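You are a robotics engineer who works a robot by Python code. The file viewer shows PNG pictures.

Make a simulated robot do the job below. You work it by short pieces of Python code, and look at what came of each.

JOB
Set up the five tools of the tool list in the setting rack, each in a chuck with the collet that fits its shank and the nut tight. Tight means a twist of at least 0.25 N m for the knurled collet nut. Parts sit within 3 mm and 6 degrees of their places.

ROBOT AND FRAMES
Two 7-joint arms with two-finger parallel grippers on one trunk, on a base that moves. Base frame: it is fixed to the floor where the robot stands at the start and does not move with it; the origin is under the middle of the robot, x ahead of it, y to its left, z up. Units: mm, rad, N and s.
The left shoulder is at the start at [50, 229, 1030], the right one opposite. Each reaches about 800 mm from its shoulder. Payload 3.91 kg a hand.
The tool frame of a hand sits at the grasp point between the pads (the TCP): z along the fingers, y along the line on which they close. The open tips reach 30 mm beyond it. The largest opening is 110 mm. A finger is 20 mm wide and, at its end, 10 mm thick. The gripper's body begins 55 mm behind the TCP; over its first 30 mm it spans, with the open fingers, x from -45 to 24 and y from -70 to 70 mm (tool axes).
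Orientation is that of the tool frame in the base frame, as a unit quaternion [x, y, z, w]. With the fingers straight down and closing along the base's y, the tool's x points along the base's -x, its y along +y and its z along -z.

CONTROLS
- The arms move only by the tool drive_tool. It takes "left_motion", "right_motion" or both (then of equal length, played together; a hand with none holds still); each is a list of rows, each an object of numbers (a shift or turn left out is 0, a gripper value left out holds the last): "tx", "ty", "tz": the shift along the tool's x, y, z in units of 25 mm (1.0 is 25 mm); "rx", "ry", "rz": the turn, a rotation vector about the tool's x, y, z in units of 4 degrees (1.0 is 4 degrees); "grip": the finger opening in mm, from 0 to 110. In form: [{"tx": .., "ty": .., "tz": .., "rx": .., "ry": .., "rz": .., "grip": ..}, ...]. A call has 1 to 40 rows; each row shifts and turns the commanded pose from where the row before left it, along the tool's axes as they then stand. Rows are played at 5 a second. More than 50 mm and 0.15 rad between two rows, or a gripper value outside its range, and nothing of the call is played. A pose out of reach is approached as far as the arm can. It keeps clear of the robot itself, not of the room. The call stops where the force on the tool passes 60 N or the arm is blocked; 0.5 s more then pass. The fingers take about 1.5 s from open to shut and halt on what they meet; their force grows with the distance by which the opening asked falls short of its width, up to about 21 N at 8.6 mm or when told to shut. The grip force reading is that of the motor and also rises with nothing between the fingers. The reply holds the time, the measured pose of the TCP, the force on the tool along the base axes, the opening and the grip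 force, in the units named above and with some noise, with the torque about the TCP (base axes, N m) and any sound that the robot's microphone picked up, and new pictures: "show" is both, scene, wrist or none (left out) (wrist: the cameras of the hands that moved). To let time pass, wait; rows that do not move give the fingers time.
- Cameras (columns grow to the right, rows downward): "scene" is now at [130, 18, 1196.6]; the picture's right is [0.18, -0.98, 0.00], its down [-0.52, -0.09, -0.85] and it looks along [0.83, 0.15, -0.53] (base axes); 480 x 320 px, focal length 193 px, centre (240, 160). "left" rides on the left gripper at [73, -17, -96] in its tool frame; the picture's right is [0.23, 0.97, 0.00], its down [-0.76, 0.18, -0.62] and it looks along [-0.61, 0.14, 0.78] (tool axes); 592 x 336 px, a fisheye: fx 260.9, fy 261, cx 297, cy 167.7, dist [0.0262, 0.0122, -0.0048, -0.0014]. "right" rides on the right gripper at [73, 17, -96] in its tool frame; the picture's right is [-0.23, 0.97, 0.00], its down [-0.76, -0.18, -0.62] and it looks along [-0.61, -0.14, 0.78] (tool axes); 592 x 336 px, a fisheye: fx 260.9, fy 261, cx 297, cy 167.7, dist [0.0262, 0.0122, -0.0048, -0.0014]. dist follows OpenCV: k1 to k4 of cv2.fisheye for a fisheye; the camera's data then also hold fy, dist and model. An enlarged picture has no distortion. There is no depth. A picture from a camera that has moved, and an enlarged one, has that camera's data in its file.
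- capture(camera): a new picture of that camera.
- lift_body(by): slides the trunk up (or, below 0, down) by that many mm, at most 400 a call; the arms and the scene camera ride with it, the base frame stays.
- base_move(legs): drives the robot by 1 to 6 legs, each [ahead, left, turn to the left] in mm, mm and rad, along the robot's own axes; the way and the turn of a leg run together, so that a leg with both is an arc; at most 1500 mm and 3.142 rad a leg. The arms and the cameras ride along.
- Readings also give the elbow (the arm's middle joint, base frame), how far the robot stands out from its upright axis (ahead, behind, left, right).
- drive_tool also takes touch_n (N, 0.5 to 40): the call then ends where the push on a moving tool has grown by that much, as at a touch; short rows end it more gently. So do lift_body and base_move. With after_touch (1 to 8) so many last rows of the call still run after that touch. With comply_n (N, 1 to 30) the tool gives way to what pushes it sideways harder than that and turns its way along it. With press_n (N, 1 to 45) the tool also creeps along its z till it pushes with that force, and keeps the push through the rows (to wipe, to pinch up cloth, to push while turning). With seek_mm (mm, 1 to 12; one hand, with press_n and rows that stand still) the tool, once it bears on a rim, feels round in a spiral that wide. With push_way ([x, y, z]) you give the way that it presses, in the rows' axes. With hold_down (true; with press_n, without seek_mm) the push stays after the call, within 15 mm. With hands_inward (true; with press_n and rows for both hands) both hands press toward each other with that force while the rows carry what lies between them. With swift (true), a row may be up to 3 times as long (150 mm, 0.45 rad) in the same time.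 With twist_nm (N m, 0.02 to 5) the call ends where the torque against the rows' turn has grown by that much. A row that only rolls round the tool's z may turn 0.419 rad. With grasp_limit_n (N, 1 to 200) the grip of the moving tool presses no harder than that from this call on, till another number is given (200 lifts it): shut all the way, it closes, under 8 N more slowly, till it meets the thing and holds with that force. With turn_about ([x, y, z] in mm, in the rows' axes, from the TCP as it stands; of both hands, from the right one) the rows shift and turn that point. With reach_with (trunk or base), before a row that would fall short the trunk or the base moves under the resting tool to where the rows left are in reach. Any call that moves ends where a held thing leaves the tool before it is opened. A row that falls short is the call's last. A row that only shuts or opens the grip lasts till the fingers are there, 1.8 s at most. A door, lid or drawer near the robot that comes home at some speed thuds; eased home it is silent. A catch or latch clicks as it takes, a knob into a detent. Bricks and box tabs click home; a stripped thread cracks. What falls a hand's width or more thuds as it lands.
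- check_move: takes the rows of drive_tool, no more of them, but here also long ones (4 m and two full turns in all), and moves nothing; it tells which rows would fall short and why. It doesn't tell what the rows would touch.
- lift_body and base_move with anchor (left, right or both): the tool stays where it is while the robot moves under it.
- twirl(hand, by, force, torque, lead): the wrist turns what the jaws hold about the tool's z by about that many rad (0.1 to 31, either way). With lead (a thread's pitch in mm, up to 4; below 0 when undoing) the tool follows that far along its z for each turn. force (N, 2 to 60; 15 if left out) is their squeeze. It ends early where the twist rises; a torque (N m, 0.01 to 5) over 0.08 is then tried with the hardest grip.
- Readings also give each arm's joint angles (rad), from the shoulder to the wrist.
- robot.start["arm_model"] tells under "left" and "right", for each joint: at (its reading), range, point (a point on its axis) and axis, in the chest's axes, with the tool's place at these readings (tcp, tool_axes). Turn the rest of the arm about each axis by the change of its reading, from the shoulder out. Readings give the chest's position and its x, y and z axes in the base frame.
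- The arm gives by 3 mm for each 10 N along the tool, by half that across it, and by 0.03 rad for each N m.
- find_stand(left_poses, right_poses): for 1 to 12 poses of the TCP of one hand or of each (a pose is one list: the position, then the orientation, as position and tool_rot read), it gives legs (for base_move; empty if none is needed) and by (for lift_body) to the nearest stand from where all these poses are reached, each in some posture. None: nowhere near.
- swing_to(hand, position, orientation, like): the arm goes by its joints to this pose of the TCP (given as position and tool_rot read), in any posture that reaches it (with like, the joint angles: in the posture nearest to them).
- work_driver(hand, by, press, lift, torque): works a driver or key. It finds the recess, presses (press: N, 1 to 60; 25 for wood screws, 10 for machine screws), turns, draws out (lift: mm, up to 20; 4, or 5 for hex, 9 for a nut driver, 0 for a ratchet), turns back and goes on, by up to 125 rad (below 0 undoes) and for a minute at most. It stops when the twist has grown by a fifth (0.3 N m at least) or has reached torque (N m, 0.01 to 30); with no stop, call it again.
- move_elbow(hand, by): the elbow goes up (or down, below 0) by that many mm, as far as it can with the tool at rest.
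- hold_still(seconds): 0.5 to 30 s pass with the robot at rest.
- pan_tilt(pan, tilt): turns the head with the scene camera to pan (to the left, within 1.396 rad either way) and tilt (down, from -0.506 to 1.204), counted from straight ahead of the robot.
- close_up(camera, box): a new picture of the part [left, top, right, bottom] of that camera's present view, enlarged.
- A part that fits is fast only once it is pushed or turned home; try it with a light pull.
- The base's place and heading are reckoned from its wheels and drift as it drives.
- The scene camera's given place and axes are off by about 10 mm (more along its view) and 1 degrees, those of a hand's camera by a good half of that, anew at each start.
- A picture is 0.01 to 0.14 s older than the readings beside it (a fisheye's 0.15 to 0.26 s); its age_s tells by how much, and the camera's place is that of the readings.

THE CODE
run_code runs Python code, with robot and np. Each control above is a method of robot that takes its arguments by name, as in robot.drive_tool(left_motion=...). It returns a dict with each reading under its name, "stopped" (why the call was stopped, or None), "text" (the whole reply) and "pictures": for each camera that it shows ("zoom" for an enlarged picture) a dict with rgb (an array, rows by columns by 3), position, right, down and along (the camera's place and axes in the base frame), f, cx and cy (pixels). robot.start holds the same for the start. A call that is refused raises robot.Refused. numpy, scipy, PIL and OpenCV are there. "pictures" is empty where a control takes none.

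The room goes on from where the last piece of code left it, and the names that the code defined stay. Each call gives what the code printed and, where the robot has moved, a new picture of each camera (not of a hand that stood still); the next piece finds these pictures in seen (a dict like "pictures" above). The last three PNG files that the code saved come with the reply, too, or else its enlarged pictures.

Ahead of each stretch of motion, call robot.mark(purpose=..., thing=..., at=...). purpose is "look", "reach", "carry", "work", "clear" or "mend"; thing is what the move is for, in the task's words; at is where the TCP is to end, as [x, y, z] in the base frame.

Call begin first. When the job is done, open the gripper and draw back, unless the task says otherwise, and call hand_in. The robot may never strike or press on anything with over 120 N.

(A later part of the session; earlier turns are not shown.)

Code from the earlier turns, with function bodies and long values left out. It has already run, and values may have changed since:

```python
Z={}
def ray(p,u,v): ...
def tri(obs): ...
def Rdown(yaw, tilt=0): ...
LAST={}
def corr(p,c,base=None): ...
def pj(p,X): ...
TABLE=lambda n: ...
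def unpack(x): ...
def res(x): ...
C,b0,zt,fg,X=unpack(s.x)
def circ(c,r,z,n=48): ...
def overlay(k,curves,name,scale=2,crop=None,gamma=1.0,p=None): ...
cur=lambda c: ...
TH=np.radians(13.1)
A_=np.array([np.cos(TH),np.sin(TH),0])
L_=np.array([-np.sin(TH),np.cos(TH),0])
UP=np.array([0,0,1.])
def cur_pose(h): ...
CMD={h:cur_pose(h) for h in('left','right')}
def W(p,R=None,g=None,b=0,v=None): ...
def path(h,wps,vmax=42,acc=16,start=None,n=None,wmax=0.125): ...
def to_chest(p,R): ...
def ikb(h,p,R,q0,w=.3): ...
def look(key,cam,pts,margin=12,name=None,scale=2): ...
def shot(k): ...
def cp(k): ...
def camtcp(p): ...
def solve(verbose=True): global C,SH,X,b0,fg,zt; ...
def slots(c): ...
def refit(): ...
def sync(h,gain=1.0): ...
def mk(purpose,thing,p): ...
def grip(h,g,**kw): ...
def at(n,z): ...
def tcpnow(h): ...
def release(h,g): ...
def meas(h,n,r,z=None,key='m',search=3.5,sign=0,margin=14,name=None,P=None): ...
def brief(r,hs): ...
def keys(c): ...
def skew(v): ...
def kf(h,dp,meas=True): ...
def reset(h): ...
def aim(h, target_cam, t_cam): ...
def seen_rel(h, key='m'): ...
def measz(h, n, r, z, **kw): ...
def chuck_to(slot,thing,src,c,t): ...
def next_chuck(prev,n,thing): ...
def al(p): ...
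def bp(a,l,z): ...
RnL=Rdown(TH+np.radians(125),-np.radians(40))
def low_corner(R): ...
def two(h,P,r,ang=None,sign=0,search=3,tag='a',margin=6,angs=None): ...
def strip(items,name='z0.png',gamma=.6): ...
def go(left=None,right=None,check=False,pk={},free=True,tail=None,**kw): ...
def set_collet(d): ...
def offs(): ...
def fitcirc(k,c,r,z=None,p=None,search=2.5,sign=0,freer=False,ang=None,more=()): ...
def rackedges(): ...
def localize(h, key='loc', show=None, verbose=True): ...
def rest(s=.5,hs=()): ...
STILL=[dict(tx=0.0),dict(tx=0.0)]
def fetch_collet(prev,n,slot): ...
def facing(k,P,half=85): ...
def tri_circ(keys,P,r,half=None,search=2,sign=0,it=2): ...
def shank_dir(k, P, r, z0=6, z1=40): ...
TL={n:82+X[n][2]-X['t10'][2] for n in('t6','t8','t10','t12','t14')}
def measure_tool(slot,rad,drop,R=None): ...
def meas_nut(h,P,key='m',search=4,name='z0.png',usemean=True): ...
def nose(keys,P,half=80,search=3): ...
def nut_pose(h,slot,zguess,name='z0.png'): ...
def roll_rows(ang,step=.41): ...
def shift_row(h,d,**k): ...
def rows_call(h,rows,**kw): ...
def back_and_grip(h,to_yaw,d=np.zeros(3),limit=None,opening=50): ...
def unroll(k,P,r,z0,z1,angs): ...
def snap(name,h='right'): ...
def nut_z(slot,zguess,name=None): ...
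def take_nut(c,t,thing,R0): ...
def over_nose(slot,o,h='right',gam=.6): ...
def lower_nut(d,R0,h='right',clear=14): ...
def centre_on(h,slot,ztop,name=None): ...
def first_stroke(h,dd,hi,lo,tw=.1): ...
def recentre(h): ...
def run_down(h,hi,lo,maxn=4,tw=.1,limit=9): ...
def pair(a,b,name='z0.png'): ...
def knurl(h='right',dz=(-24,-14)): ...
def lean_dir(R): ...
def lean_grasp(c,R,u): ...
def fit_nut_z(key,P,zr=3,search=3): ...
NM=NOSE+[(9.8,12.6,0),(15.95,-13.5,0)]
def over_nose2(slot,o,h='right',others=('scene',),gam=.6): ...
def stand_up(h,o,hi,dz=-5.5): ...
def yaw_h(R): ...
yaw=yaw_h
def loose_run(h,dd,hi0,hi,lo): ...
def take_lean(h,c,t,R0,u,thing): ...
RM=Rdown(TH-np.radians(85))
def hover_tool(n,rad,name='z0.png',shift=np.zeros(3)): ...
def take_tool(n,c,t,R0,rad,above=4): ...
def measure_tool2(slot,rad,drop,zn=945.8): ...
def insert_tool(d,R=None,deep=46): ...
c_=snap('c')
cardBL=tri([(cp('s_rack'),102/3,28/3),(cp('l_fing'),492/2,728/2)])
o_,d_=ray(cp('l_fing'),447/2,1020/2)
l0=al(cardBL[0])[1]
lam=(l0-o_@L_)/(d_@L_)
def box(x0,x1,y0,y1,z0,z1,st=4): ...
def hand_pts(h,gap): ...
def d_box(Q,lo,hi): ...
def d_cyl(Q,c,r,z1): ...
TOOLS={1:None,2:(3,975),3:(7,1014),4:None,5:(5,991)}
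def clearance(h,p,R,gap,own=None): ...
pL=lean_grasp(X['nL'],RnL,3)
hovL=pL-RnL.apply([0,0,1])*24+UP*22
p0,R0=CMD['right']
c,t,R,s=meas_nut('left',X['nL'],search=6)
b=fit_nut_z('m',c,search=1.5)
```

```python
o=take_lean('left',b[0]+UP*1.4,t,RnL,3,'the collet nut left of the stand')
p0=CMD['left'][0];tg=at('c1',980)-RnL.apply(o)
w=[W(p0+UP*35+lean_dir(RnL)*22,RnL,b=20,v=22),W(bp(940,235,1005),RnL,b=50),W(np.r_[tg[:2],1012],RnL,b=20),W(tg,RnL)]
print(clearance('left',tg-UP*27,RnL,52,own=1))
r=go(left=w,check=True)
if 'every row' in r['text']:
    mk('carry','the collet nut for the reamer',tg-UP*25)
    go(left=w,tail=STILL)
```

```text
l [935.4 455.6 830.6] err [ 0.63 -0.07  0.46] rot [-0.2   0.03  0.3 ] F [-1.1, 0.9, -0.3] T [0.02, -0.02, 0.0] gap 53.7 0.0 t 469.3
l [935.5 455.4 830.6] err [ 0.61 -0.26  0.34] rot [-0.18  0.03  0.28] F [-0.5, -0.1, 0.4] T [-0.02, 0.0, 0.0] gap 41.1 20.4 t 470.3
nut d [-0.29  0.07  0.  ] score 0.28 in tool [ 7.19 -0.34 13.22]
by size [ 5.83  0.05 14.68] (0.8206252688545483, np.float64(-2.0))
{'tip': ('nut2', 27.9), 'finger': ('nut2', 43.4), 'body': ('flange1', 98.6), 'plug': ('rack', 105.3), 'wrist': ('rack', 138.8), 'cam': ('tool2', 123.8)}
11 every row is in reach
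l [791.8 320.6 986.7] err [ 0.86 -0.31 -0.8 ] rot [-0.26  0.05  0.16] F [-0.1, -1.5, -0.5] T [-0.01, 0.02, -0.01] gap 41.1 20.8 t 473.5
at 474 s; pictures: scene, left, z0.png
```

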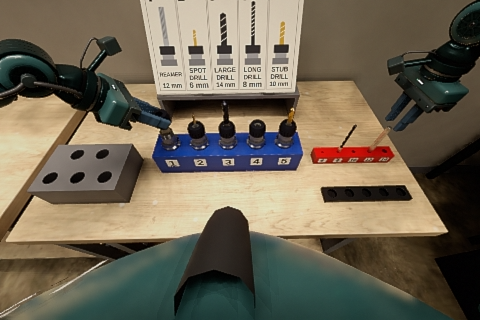

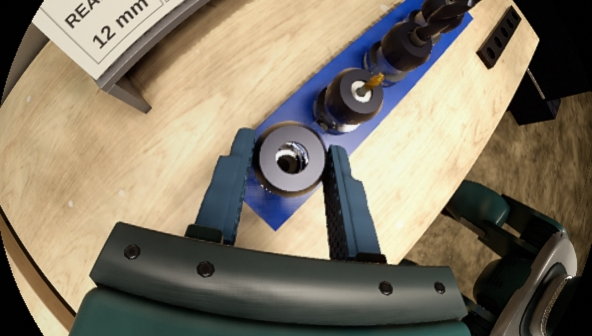

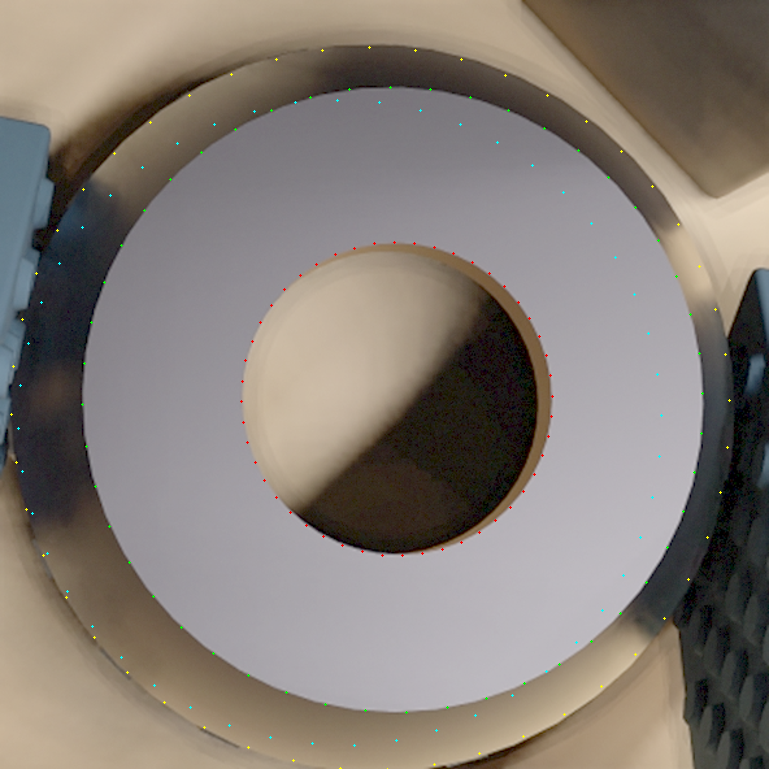

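```python
import inspect
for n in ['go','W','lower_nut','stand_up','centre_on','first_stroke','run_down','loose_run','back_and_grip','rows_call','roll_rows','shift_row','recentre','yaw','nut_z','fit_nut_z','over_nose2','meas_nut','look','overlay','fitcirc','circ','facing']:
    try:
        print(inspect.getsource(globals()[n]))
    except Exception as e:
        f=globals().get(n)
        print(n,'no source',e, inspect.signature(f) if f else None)
```

```text
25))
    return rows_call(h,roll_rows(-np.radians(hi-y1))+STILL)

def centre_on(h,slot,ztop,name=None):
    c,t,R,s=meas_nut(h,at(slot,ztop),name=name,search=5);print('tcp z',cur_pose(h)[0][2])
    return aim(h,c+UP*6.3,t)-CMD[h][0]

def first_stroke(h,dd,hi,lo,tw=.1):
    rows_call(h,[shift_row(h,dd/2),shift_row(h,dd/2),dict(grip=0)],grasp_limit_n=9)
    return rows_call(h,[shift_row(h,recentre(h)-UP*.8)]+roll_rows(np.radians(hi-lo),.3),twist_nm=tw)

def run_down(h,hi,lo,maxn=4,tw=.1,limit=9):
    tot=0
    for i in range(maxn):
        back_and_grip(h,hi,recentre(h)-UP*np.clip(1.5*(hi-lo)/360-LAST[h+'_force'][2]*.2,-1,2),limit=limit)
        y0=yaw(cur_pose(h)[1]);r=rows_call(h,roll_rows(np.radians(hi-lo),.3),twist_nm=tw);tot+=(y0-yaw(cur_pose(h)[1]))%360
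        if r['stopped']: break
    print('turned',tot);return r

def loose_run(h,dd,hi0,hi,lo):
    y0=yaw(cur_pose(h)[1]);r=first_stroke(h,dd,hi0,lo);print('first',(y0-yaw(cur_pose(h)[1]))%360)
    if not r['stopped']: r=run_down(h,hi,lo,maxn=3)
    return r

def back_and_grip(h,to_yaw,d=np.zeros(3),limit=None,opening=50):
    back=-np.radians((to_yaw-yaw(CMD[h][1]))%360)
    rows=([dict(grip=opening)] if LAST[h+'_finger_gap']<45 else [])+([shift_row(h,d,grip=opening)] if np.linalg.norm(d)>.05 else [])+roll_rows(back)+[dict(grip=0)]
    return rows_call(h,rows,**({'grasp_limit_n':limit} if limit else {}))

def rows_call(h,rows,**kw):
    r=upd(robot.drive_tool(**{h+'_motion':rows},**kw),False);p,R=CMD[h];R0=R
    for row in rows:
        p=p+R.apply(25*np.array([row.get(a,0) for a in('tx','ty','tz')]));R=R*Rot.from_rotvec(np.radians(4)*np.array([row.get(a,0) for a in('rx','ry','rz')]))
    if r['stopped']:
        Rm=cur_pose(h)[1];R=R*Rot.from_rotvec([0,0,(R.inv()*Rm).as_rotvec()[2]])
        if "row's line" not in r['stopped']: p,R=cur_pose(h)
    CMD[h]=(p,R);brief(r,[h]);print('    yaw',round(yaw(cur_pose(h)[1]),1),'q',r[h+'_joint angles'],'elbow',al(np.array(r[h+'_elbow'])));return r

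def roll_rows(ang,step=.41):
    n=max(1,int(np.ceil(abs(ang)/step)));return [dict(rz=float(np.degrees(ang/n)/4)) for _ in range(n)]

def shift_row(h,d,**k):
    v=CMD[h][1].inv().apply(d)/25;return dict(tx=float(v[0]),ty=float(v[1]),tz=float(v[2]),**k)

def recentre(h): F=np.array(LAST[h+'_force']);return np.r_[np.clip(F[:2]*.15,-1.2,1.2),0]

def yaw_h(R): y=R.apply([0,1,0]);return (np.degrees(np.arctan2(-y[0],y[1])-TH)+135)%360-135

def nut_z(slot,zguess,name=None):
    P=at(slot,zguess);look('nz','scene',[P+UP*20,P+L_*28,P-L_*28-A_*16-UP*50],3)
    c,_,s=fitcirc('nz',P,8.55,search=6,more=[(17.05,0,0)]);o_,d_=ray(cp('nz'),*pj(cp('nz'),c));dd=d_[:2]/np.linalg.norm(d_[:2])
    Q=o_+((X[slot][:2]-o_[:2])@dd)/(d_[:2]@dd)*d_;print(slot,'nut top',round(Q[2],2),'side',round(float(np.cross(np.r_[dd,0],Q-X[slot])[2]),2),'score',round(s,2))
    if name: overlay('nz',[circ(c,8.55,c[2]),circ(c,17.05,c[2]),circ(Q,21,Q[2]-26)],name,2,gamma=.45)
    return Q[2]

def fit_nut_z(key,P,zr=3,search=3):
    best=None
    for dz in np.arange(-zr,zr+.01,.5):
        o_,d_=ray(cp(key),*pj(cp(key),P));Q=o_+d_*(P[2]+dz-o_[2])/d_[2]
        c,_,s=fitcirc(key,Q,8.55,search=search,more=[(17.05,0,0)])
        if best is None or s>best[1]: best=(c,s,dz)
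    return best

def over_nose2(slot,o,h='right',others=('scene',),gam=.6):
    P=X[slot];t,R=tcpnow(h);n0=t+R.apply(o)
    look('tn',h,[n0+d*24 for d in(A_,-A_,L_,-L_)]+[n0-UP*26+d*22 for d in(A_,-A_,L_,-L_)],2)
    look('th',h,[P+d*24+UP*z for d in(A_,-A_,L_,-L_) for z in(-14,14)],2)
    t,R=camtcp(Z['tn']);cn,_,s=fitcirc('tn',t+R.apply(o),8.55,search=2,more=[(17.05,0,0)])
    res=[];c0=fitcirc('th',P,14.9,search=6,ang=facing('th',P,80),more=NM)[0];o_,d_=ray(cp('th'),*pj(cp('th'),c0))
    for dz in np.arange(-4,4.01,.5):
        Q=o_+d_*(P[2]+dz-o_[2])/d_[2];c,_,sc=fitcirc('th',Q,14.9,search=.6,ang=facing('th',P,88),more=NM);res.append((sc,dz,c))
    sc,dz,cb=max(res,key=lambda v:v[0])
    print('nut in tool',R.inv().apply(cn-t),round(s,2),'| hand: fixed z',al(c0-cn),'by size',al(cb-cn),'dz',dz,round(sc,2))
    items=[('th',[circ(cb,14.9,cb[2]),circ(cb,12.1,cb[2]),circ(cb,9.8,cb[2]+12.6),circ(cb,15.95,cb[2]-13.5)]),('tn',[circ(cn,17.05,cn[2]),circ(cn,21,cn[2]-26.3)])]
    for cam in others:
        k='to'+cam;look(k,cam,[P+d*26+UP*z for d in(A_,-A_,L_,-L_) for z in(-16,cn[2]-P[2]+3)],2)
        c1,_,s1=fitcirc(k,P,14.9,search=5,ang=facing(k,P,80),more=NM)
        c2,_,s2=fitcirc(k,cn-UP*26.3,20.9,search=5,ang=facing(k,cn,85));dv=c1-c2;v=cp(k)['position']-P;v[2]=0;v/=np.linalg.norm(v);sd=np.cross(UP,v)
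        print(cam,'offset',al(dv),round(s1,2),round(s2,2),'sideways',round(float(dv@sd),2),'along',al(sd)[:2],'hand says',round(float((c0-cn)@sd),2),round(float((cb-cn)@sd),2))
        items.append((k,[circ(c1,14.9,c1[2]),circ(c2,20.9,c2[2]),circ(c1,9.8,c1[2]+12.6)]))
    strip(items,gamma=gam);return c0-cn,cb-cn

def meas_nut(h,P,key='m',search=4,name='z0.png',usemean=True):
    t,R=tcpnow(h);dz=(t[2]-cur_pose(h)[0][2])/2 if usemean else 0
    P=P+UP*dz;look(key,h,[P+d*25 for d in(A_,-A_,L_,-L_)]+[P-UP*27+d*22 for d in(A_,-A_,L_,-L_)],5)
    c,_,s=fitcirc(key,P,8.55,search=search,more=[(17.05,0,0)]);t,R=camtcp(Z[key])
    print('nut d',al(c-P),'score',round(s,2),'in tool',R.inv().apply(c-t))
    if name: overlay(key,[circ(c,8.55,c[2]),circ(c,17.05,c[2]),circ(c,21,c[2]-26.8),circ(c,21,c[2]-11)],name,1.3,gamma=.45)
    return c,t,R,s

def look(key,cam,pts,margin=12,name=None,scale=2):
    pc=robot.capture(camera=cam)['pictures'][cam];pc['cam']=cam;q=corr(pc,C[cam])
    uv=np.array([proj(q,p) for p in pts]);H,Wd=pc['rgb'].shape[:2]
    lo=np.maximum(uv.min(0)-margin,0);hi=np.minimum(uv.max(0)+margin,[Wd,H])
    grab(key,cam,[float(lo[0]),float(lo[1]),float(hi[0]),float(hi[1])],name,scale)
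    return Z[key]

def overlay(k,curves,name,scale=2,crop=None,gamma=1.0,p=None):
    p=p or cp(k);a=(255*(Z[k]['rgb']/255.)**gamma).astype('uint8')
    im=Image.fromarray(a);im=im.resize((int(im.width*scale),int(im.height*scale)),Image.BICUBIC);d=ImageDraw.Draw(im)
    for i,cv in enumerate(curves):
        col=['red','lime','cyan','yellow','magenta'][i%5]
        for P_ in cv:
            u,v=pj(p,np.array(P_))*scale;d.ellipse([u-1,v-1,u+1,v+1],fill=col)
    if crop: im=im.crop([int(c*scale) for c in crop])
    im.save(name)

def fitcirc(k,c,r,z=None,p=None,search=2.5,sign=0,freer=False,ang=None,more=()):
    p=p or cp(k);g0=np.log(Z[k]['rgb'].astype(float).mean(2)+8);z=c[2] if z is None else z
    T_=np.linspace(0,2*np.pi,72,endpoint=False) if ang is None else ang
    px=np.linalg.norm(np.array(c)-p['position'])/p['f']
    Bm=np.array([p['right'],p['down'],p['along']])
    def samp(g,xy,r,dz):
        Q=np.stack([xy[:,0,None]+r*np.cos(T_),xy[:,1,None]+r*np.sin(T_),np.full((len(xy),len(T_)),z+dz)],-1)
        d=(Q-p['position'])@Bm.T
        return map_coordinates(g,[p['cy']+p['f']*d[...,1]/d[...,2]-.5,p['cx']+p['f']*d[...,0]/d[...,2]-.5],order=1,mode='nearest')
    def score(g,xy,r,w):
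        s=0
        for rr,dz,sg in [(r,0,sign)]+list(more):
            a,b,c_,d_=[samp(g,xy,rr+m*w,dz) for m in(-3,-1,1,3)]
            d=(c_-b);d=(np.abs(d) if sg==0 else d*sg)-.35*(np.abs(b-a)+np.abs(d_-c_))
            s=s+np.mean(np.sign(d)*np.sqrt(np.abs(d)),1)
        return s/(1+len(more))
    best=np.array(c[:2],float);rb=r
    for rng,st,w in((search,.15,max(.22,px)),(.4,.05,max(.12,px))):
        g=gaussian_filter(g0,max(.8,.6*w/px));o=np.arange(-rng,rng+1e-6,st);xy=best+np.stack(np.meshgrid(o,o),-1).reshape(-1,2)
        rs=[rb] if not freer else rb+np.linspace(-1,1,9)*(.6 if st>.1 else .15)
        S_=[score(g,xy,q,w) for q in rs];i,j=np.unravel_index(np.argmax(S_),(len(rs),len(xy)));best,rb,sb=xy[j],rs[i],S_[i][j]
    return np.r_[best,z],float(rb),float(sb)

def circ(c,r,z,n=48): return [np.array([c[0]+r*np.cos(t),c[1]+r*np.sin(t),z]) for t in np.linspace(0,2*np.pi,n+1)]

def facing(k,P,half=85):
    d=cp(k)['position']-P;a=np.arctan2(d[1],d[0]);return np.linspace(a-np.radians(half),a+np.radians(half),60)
at 474 s; pictures: none, as the robot has not moved
```

```python
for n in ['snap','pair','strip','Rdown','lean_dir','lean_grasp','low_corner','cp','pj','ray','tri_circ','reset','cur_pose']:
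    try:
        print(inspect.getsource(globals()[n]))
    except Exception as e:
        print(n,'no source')
print(NM,TL,TOOLS,STILL)
print({k:al(v) for k,v in X.items()})
P=X['c1'];t,R=tcpnow('left');n0=t+R.apply(o)
print(al(n0),al(P),al(t))
look('s1','scene',[P+d*40+UP*z for d in(A_,-A_,L_,-L_) for z in(-30,70)],2,'a.png',1.5)
look('l1','left',[n0+d*30 for d in(A_,-A_,L_,-L_)]+[n0-UP*26+d*30 for d in(A_,-A_,L_,-L_)],2,'b.png',1.5)
```

```text
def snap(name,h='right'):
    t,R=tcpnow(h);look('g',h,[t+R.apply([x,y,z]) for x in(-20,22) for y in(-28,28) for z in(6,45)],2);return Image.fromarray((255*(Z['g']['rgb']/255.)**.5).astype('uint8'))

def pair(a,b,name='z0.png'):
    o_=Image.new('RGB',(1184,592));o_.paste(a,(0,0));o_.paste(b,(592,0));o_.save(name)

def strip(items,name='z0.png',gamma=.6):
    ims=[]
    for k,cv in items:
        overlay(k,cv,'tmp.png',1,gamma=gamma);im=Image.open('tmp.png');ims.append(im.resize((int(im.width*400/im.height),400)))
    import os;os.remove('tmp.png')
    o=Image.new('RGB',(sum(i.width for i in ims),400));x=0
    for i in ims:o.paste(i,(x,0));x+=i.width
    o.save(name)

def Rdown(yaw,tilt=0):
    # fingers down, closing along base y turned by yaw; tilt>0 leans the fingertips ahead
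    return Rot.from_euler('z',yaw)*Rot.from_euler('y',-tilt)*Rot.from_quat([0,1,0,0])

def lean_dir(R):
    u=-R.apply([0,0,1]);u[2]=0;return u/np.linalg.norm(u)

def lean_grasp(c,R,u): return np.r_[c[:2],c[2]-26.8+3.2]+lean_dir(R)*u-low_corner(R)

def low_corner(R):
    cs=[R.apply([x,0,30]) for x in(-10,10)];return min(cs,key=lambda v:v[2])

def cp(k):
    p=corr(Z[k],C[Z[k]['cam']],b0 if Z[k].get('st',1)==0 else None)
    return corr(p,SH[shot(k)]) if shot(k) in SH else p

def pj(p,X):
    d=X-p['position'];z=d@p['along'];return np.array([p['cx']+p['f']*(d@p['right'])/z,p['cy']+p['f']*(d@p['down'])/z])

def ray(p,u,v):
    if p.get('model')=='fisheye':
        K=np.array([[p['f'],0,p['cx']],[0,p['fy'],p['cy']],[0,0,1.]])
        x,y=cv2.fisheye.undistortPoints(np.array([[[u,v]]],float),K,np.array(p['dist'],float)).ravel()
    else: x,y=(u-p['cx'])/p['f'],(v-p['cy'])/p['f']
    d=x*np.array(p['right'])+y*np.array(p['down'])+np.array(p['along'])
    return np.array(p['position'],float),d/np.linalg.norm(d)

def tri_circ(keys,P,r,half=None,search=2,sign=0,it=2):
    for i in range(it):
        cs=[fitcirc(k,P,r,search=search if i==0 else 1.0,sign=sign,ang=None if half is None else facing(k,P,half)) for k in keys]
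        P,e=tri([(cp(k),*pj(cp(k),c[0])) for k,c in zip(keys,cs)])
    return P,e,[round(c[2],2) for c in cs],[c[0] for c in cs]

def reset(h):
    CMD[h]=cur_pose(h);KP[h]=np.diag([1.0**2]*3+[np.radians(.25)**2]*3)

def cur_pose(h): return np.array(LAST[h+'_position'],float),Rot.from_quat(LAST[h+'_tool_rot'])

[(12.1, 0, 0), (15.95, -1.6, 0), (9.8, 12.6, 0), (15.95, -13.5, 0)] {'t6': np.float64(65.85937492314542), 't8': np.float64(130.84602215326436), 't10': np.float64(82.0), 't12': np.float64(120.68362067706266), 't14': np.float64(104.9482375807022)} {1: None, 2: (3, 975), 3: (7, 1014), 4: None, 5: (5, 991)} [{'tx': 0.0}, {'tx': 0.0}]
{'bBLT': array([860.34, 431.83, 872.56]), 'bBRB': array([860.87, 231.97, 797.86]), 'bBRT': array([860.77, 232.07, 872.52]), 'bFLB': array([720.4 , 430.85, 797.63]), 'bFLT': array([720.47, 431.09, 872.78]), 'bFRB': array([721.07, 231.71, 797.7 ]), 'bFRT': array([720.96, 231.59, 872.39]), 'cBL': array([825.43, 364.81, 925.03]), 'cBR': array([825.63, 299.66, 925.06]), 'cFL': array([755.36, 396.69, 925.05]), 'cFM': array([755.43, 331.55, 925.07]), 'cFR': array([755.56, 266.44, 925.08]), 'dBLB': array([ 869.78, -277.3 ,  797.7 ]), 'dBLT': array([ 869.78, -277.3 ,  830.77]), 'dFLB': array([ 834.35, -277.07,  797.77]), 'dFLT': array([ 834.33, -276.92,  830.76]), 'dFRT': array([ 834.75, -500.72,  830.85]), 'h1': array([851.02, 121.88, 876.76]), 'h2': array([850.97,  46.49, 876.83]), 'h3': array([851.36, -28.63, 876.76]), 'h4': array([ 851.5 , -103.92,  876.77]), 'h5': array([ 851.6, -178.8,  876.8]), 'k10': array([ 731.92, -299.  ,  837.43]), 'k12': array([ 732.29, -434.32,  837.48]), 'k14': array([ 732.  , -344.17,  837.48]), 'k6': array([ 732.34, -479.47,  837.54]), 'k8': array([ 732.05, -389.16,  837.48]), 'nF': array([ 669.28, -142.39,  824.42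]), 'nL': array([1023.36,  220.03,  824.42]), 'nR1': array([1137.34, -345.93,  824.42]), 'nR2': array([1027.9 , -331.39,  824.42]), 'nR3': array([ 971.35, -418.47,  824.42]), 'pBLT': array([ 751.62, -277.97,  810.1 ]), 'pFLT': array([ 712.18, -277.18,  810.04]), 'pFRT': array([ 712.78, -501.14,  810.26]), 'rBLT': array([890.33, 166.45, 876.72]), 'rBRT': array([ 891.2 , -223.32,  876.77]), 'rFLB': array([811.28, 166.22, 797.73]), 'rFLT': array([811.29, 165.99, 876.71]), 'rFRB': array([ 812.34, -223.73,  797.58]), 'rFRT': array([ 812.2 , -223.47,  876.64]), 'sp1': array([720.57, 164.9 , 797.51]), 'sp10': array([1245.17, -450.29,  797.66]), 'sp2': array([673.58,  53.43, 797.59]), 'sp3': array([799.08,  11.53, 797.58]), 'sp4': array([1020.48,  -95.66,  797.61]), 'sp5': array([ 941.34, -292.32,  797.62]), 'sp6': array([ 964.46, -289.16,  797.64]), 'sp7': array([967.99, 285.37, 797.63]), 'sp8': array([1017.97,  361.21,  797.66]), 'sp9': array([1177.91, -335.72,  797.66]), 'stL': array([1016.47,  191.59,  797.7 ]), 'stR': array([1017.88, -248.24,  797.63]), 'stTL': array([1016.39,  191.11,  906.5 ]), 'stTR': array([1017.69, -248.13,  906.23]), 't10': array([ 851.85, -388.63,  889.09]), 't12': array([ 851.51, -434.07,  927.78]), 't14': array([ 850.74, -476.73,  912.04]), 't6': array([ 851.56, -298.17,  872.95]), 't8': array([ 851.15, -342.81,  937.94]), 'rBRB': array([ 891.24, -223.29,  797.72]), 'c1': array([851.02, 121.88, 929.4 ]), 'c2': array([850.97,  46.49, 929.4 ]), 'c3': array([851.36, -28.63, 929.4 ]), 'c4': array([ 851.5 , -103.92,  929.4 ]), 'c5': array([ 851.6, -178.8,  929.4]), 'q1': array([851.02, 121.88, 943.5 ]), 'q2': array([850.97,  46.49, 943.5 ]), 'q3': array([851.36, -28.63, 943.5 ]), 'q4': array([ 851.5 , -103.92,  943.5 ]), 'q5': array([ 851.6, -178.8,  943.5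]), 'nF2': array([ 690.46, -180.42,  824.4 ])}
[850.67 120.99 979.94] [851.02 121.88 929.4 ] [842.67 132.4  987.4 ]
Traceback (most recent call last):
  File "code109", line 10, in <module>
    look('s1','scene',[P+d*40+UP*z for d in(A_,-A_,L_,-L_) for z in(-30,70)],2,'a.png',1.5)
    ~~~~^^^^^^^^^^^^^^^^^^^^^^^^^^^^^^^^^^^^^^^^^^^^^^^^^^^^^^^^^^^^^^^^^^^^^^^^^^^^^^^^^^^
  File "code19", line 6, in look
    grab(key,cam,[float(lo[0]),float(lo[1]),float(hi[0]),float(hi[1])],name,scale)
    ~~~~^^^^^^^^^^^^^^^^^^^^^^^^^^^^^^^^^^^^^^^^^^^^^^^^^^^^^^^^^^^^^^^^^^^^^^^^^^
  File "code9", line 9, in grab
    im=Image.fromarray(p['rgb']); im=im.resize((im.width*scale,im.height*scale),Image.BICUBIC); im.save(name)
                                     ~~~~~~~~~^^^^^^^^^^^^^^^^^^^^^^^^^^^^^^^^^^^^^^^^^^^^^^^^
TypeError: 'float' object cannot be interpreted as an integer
at 474 s; pictures: 743_zoom.png
```

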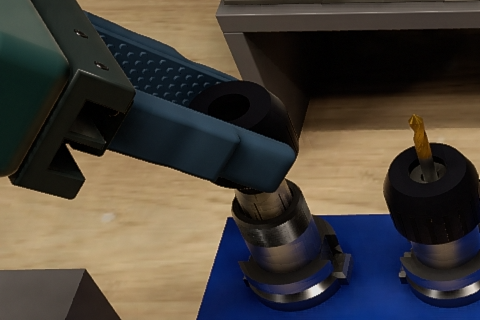

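```python
P=X['c1'];t,R=tcpnow('left');n0=t+R.apply(o)
look('tn','left',[n0+d*24 for d in(A_,-A_,L_,-L_)]+[n0-UP*26+d*22 for d in(A_,-A_,L_,-L_)],2)
look('tb','left',[n0+d*11 for d in(A_,-A_,L_,-L_)],2)
t,R=camtcp(Z['tn']);cn,_,s=fitcirc('tn',t+R.apply(o),8.55,search=2,more=[(17.05,0,0)]);print(al(cn),s,R.inv().apply(cn-t),'cam',al(cp('tn')['position']))
overlay('tb',[circ(cn,8.55,cn[2]),circ(cn,6,942),circ(cn,9.8,942)],'a.png',1.5,gamma=.5)
look('ts','scene',[P+d*26+UP*z for d in(A_,-A_,L_,-L_) for z in(-16,cn[2]-P[2]+3)],2)
c1,_,s1=fitcirc('ts',P,14.9,search=5,ang=facing('ts',P,80),more=NM)
c2,_,s2=fitcirc('ts',cn,8.55,search=5,more=[(17.05,0,0)])
v=cp('ts')['position']-P;v[2]=0;v/=np.linalg.norm(v);sd=np.cross(UP,v)
print(al(c1),s1,al(c2),s2,'side',(c1-c2)@sd,'along',(c1-c2)@v,al(sd),al(v))
overlay('ts',[circ(c1,14.9,c1[2]),circ(c2,8.55,c2[2]),circ(c2,17.05,c2[2]),circ(c1,9.8,c1[2]+12.6)],'b.png',2,gamma=.45)
overlay('tn',[circ(cn,8.55,cn[2]),circ(cn,17.05,cn[2])],'c.png',1.5,gamma=.5)
```

```text
[850.66 120.95 979.94] 0.952833690533496 [ 5.85  0.09 14.7 ] cam [ 857.59  138.78 1113.08]
[849.83 121.59 929.4 ] 0.3058994951888999 [853.41 121.74 979.94] 0.4185081247838235 side -1.536751134958179 along 3.238110537592572 [ 0.47 -0.88  0.  ] [-0.88 -0.47  0.  ]
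at 474 s; pictures: a.png, b.png, c.png
```

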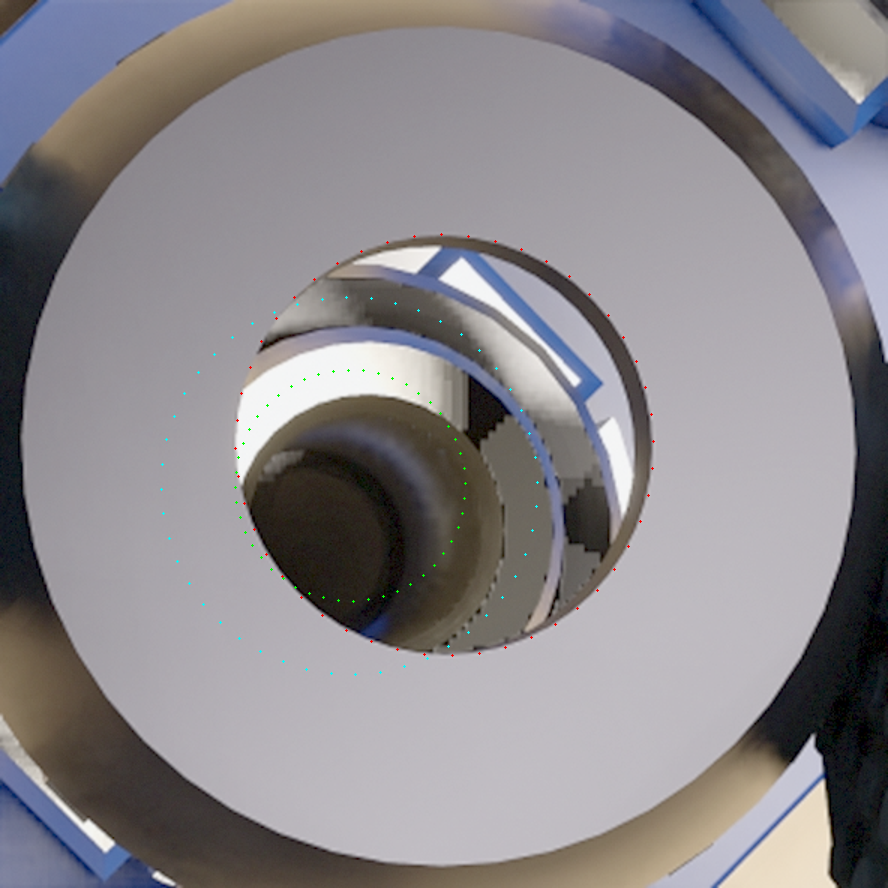

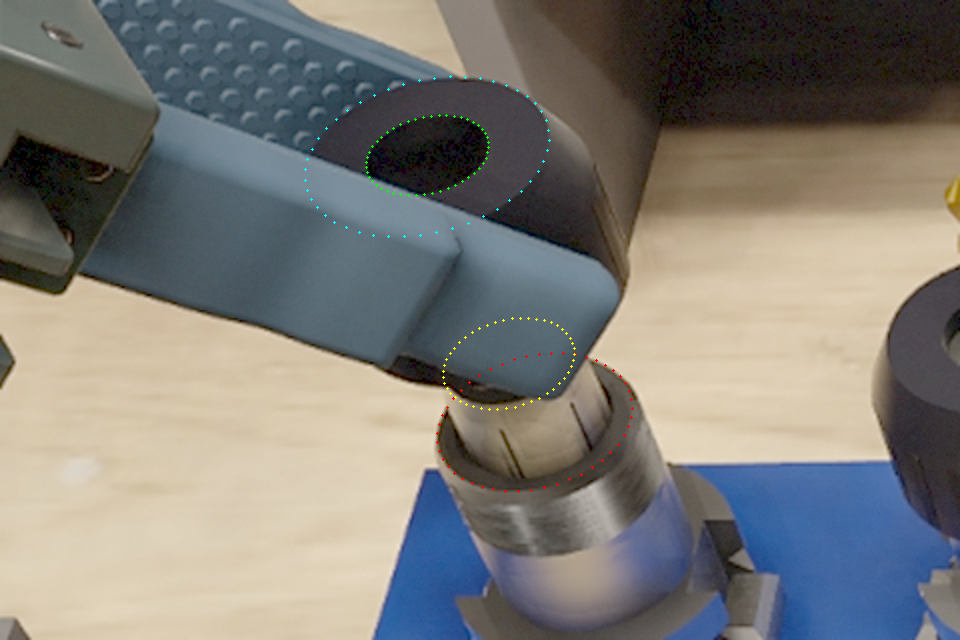

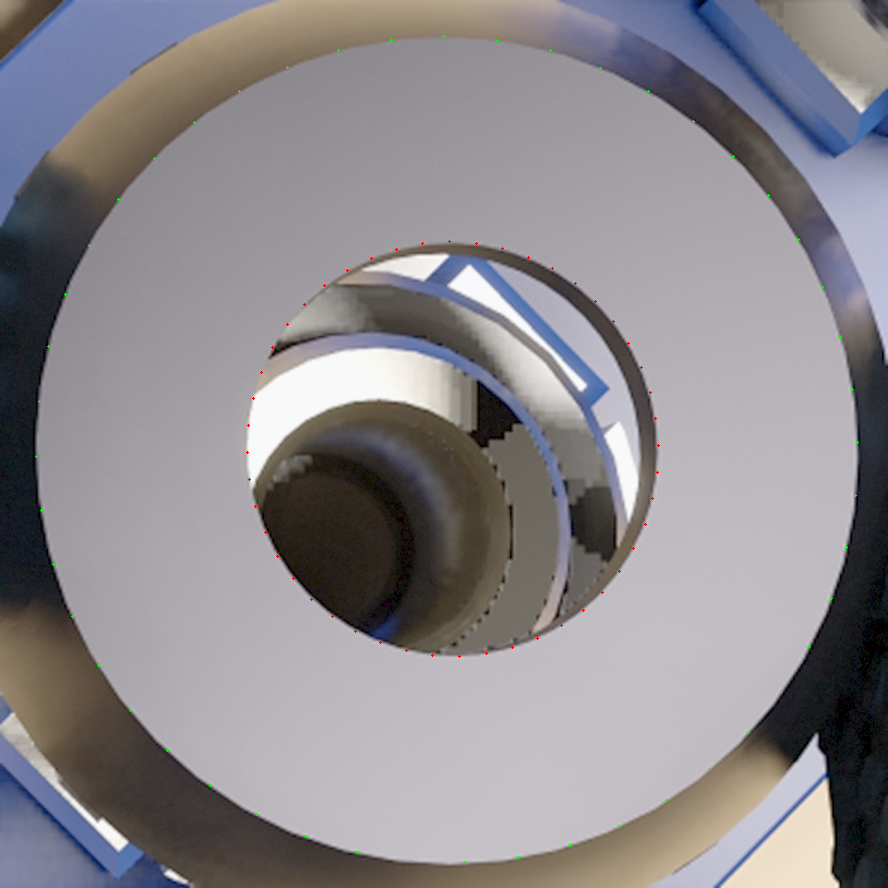

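```python
k='tb';pc=cp(k)
def vis_ang(k,c,r,z,cn,rb=7.7):
    T=np.linspace(0,2*np.pi,144,endpoint=False);Q=np.stack([c[0]+r*np.cos(T),c[1]+r*np.sin(T),np.full(len(T),z)],-1);o_=cp(k)['position']
    H=o_+(Q-o_)*((cn[2]-2-o_[2])/(z-o_[2]));return T[np.linalg.norm(H[:,:2]-cn[:2],axis=1)<rb]
# first guess from picture: bore centre approx (372,528)/1.5
o_,d_=ray(pc,372/1.5,528/1.5);g=o_+d_*(942-o_[2])/d_[2];print(al(g))
for r in(6.8,9.8):
    print(r,[ (al(x[0]),round(x[1],2),round(x[2],2)) for x in [fitcirc(k,g,r,search=1.5,freer=True,ang=vis_ang(k,g,r,942,cn))]])
cc,rr,s=fitcirc(k,g,6.8,search=1.5,freer=True,ang=vis_ang(k,g,6.8,942,cn))
print('offset collet - nut',al(cc-cn))
overlay(k,[circ(cc,rr,942),circ(cc,9.8,942),circ(cc,12.1,929.4),circ(cc,14.9,929.4),circ(cc,15.95,927.8)],'a.png',1.5,gamma=.5)
# scene: what nut height makes the two agree
o_,d_=ray(cp('ts'),*pj(cp('ts'),c2))
for z in(978,980,981,982,983,984): Q=o_+d_*(z-o_[2])/d_[2];print(z,al(c1-Q))
```

```text
[848.33 121.71 942.  ]
6.8 [(array([848.24, 121.98, 942.  ]), 7.14, 0.74)]
9.8 [(array([848.4 , 121.79, 942.  ]), 9.65, 0.71)]
offset collet - nut [ -2.42   1.04 -37.94]
978 [ -5.85  -1.34 -48.6 ]
980 [ -3.52  -0.12 -50.6 ]
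981 [ -2.35   0.49 -51.6 ]
982 [ -1.18   1.1  -52.6 ]
983 [ -0.02   1.71 -53.6 ]
984 [  1.15   2.32 -54.6 ]
at 474 s; pictures: a.png
```

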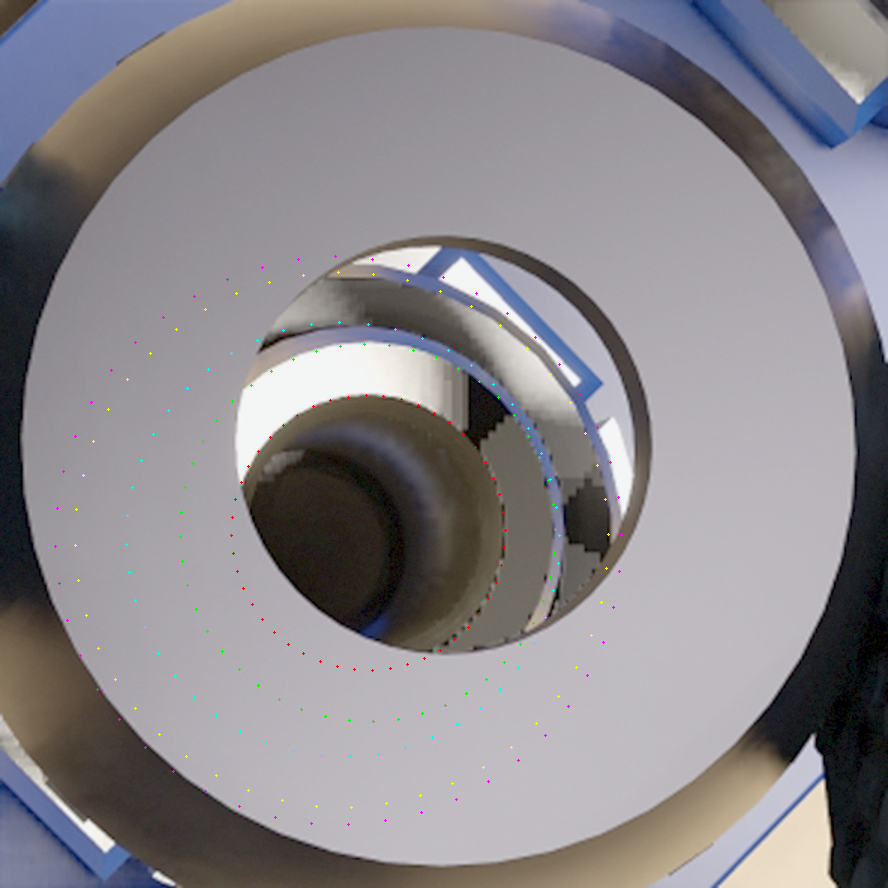

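```python
d=-2.3*A_+.7*L_-51.5*UP
mk('carry','collet nut',cur_pose('left')[0]+d+UP*26)
ov,zn=lower_nut(d,RnL,h='left')
P=X['c1'];look('ts','scene',[P+e*30+UP*z for e in(A_,-A_,L_,-L_) for z in(-26,35)],2,'a.png',2)
```

```text
l [790.4 322.3 957.3] err [1.34 1.41 8.1 ] rot [-0.3  -0.05  0.18] F [0.8, -0.2, 0.5] T [-0.03, -0.06, 0.04] gap 41.1 20.8 t 476.3
    ["stopped in row 12 (left hand): the force on the tool changed by as much as was asked; the commanded pose now lies on the row's line, as far along as the tool got"]
overlap 3.900000000000091
at 476 s; pictures: scene, left, a.png
```

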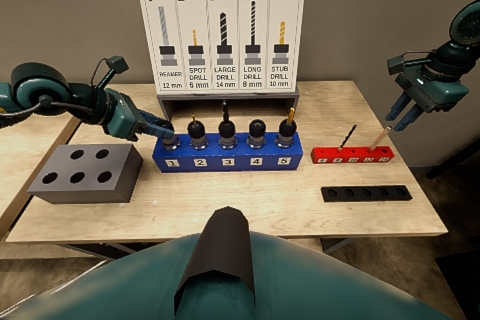

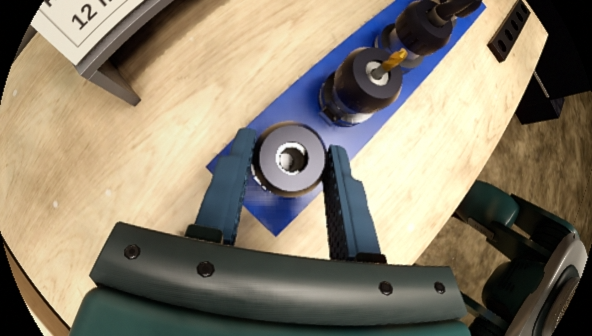

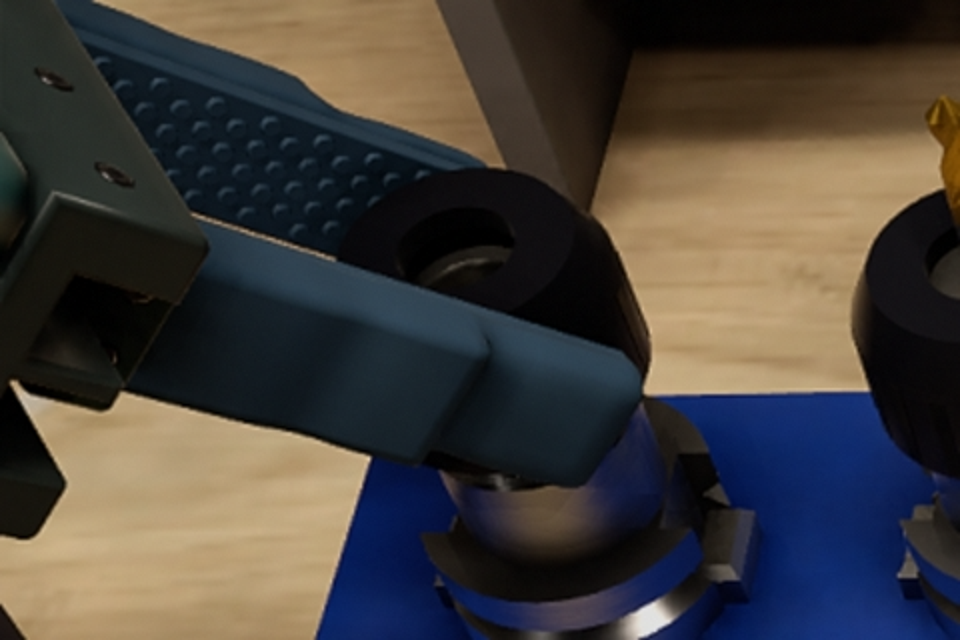

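```python
mk('reach','collet nut',at('c1',957))
r=stand_up('left',o,145,dz=0)
print(LAST['left_joint angles'],robot.start['arm_model']['left']['joints'][-1] if 'joints' in robot.start['arm_model']['left'] else robot.start['arm_model']['left'])
zt=nut_z('c1',951,name='a.png')
dd=centre_on('left','c1',zt,name='b.png');print('dd',al(dd))
print(robot.check_move(left_motion=roll_rows(np.radians(180),.3))['text'])
```

```text
l [787.7 321.7 957.1] err [-1.36  0.81 -0.19] rot [-0.34 -0.04  0.28] F [-0.2, 0.0, 0.7] T [0.01, -0.01, 0.0] gap 52.1 0.1 t 476.9
l [798.8 311.8 957.7] err [-0.58  0.23  1.61] rot [-0.27 -0.18  0.11] F [0.0, 0.6, 0.0] T [0.01, -0.01, -0.01] gap 52.1 0.1 t 480.1
l [798.7 311.6 957.8] err [-0.51 -0.05  0.61] rot [-0.24 -0.17 -0.01] F [-0.4, 0.3, 0.8] T [0.01, 0.0, 0.01] gap 52.1 0.1 t 480.7
    yaw 145.0 q [1.424, 0.757, -1.398, 1.806, -1.66, 1.658, 0.447] elbow [ 682.41  374.37 1118.8 ]
[1.424, 0.757, -1.398, 1.806, -1.66, 1.658, 0.447] {'at': [-0.19373, 2.39494, 0.79378, 1.77325, -0.66305, 1.76034, -2.41903], 'range': [[-1.15192, 2.96706], [-0.40143, 2.56563], [-2.56563, 2.56563], [0.03491, 2.51327], [-2.86234, 2.86234], [-2.00713, 2.00713], [-3.00197, 3.00197]], 'point': [[50.0, 164.6, 0.0], [50.0, 229.0, 0.0], [63.1, 292.2, 67.0], [109.4, 429.1, 230.1], [186.1, 378.0, 263.6], [336.4, 245.5, 302.1], [336.4, 245.5, 247.1]], 'axis': [[0.0, -1.0, 0.0], [0.9813, 0.0, -0.1925], [-0.1413, -0.6792, -0.7202], [0.6079, 0.5146, -0.6046], [-0.7369, 0.6492, -0.1884], [0.661, 0.7504, -0.0002], [0.0001, 0.0001, 1.0]], 'slides': [False, False, False, False, False, False, False], 'tcp': [336.4, 245.5, 112.1], 'tool_axes': [[-1.0, -0.0003, 0.0001], [-0.0003, 1.0, -0.0001], [-0.0001, -0.0001, -1.0]]}
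c1 nut top 949.92 side 0.58 score 0.17
nut d [ 0.28 -3.66  0.  ] score 0.15 in tool [ 6.36 -0.02  7.57]
tcp z 957.8
dd [ 4.98 -3.62 -0.95]
every row is in reach
at 481 s; pictures: scene, left, a.png, b.png
```

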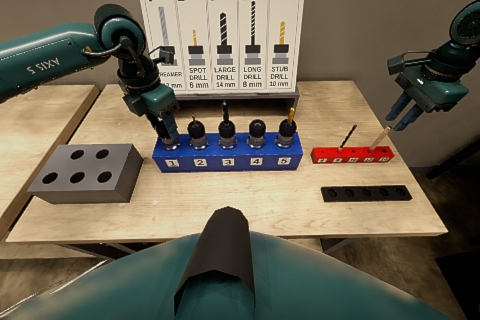

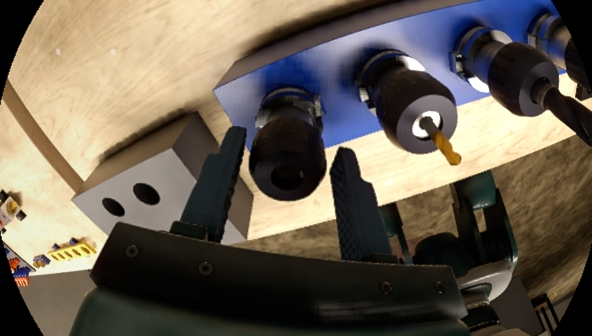

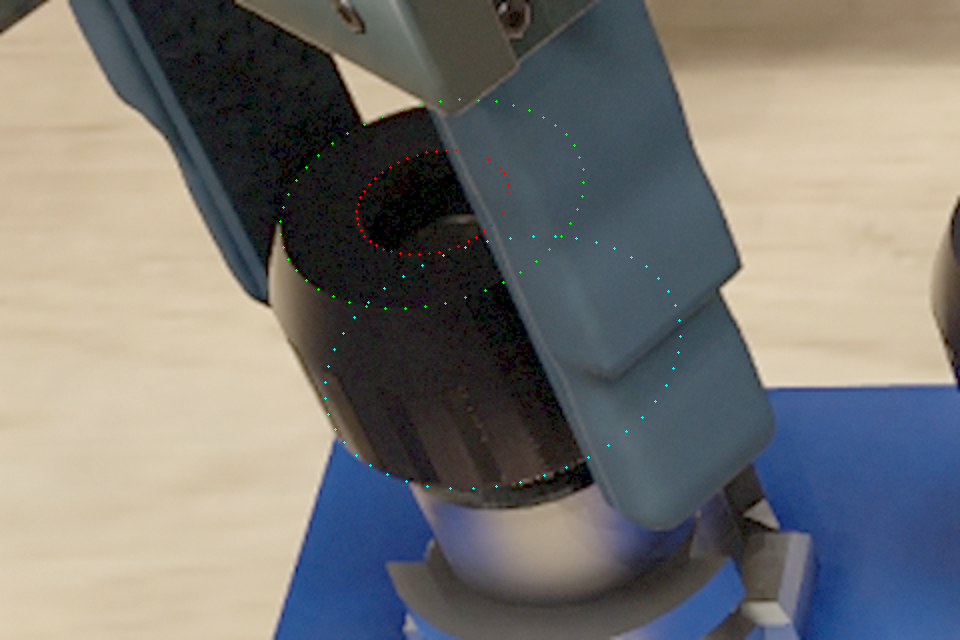

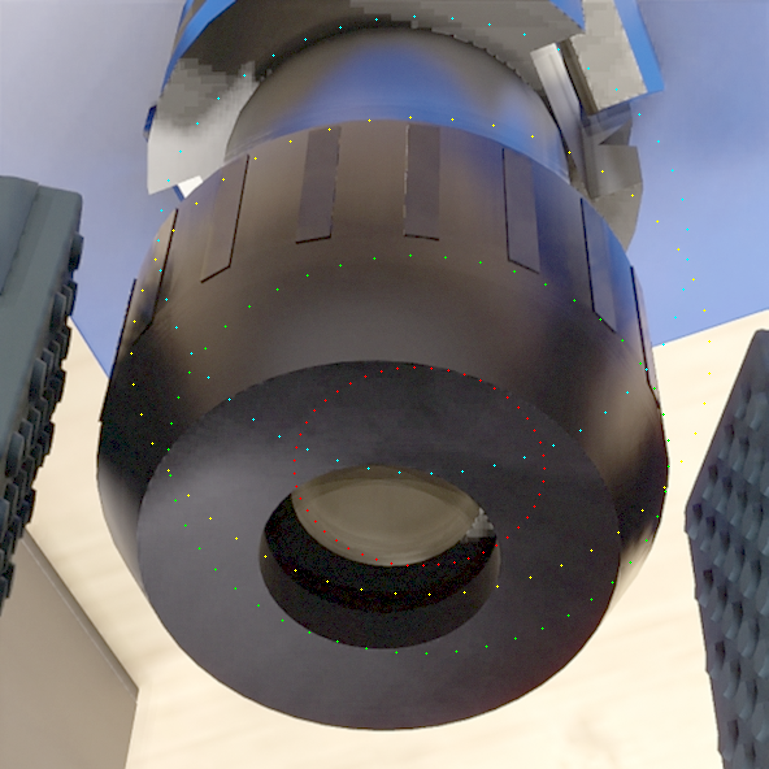

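```python
c,t,R,s=meas_nut('left',at('c1',950.3),search=9,name='b.png')
print(al(t),al(cur_pose('left')[0]),al(CMD['left'][0]))
cz,sz,dz=fit_nut_z('m',c,zr=4,search=1.5);print(al(cz),sz,dz,R.inv().apply(cz-t))
dd=aim('left',c+UP*6.3,t)-CMD['left'][0];print('dd',al(dd))
```

```text
nut d [-5.78  1.86  0.  ] score 0.68 in tool [-1.76 -1.06  7.16]
[846.06 121.88 957.14] [848.54 122.46 957.8 ] [849.05 122.39 957.19]
[845.24 123.74 949.97] 0.6852714283344044 0.0 [-1.76 -1.06  7.16]
dd [-1.07  1.89 -0.57]
at 481 s; pictures: b.png
```

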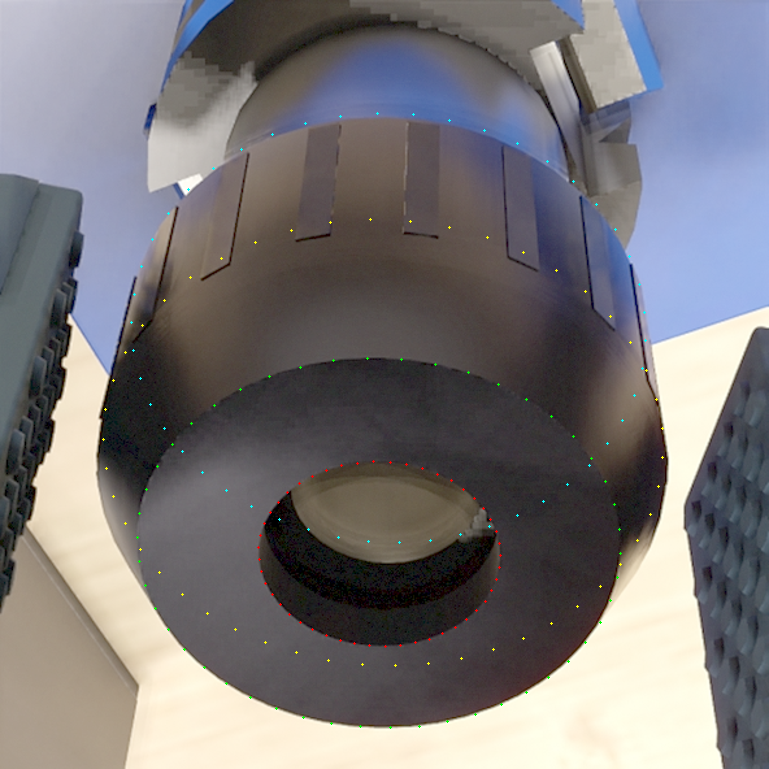

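```python
mk('work','collet nut',CMD['left'][0]+dd)
y0=yaw(cur_pose('left')[1]);r=first_stroke('left',dd,145,-35);TOT1=(y0-yaw(cur_pose('left')[1]))%360;print(TOT1)
zt=nut_z('c1',949.5,name='a.png')
```

```text
l [797.1 313.3 955.5] err [-0.64  0.05 -1.13] rot [-0.13 -0.19 -0.01] F [-0.2, 2.4, 0.6] T [0.03, 0.01, -0.07] gap 41.3 8.0 t 482.1
    yaw 145.0 q [1.421, 0.764, -1.4, 1.813, -1.663, 1.656, 0.445] elbow [ 679.11  376.07 1118.2 ]
l [798.3 313.9 954.8] err [ 0.59  0.29 -1.03] rot [-0.15 -0.3  -0.12] F [2.7, -0.1, 1.7] T [-0.02, -0.02, 0.07] gap 40.8 8.6 t 485.9
    yaw -35.1 q [1.445, 0.768, -1.445, 1.812, -1.651, 1.621, -2.698] elbow [ 682.46  378.98 1129.  ]
180.11218150670734
c1 nut top 949.17 side 0.4 score 0.13
at 486 s; pictures: scene, left, a.png
```

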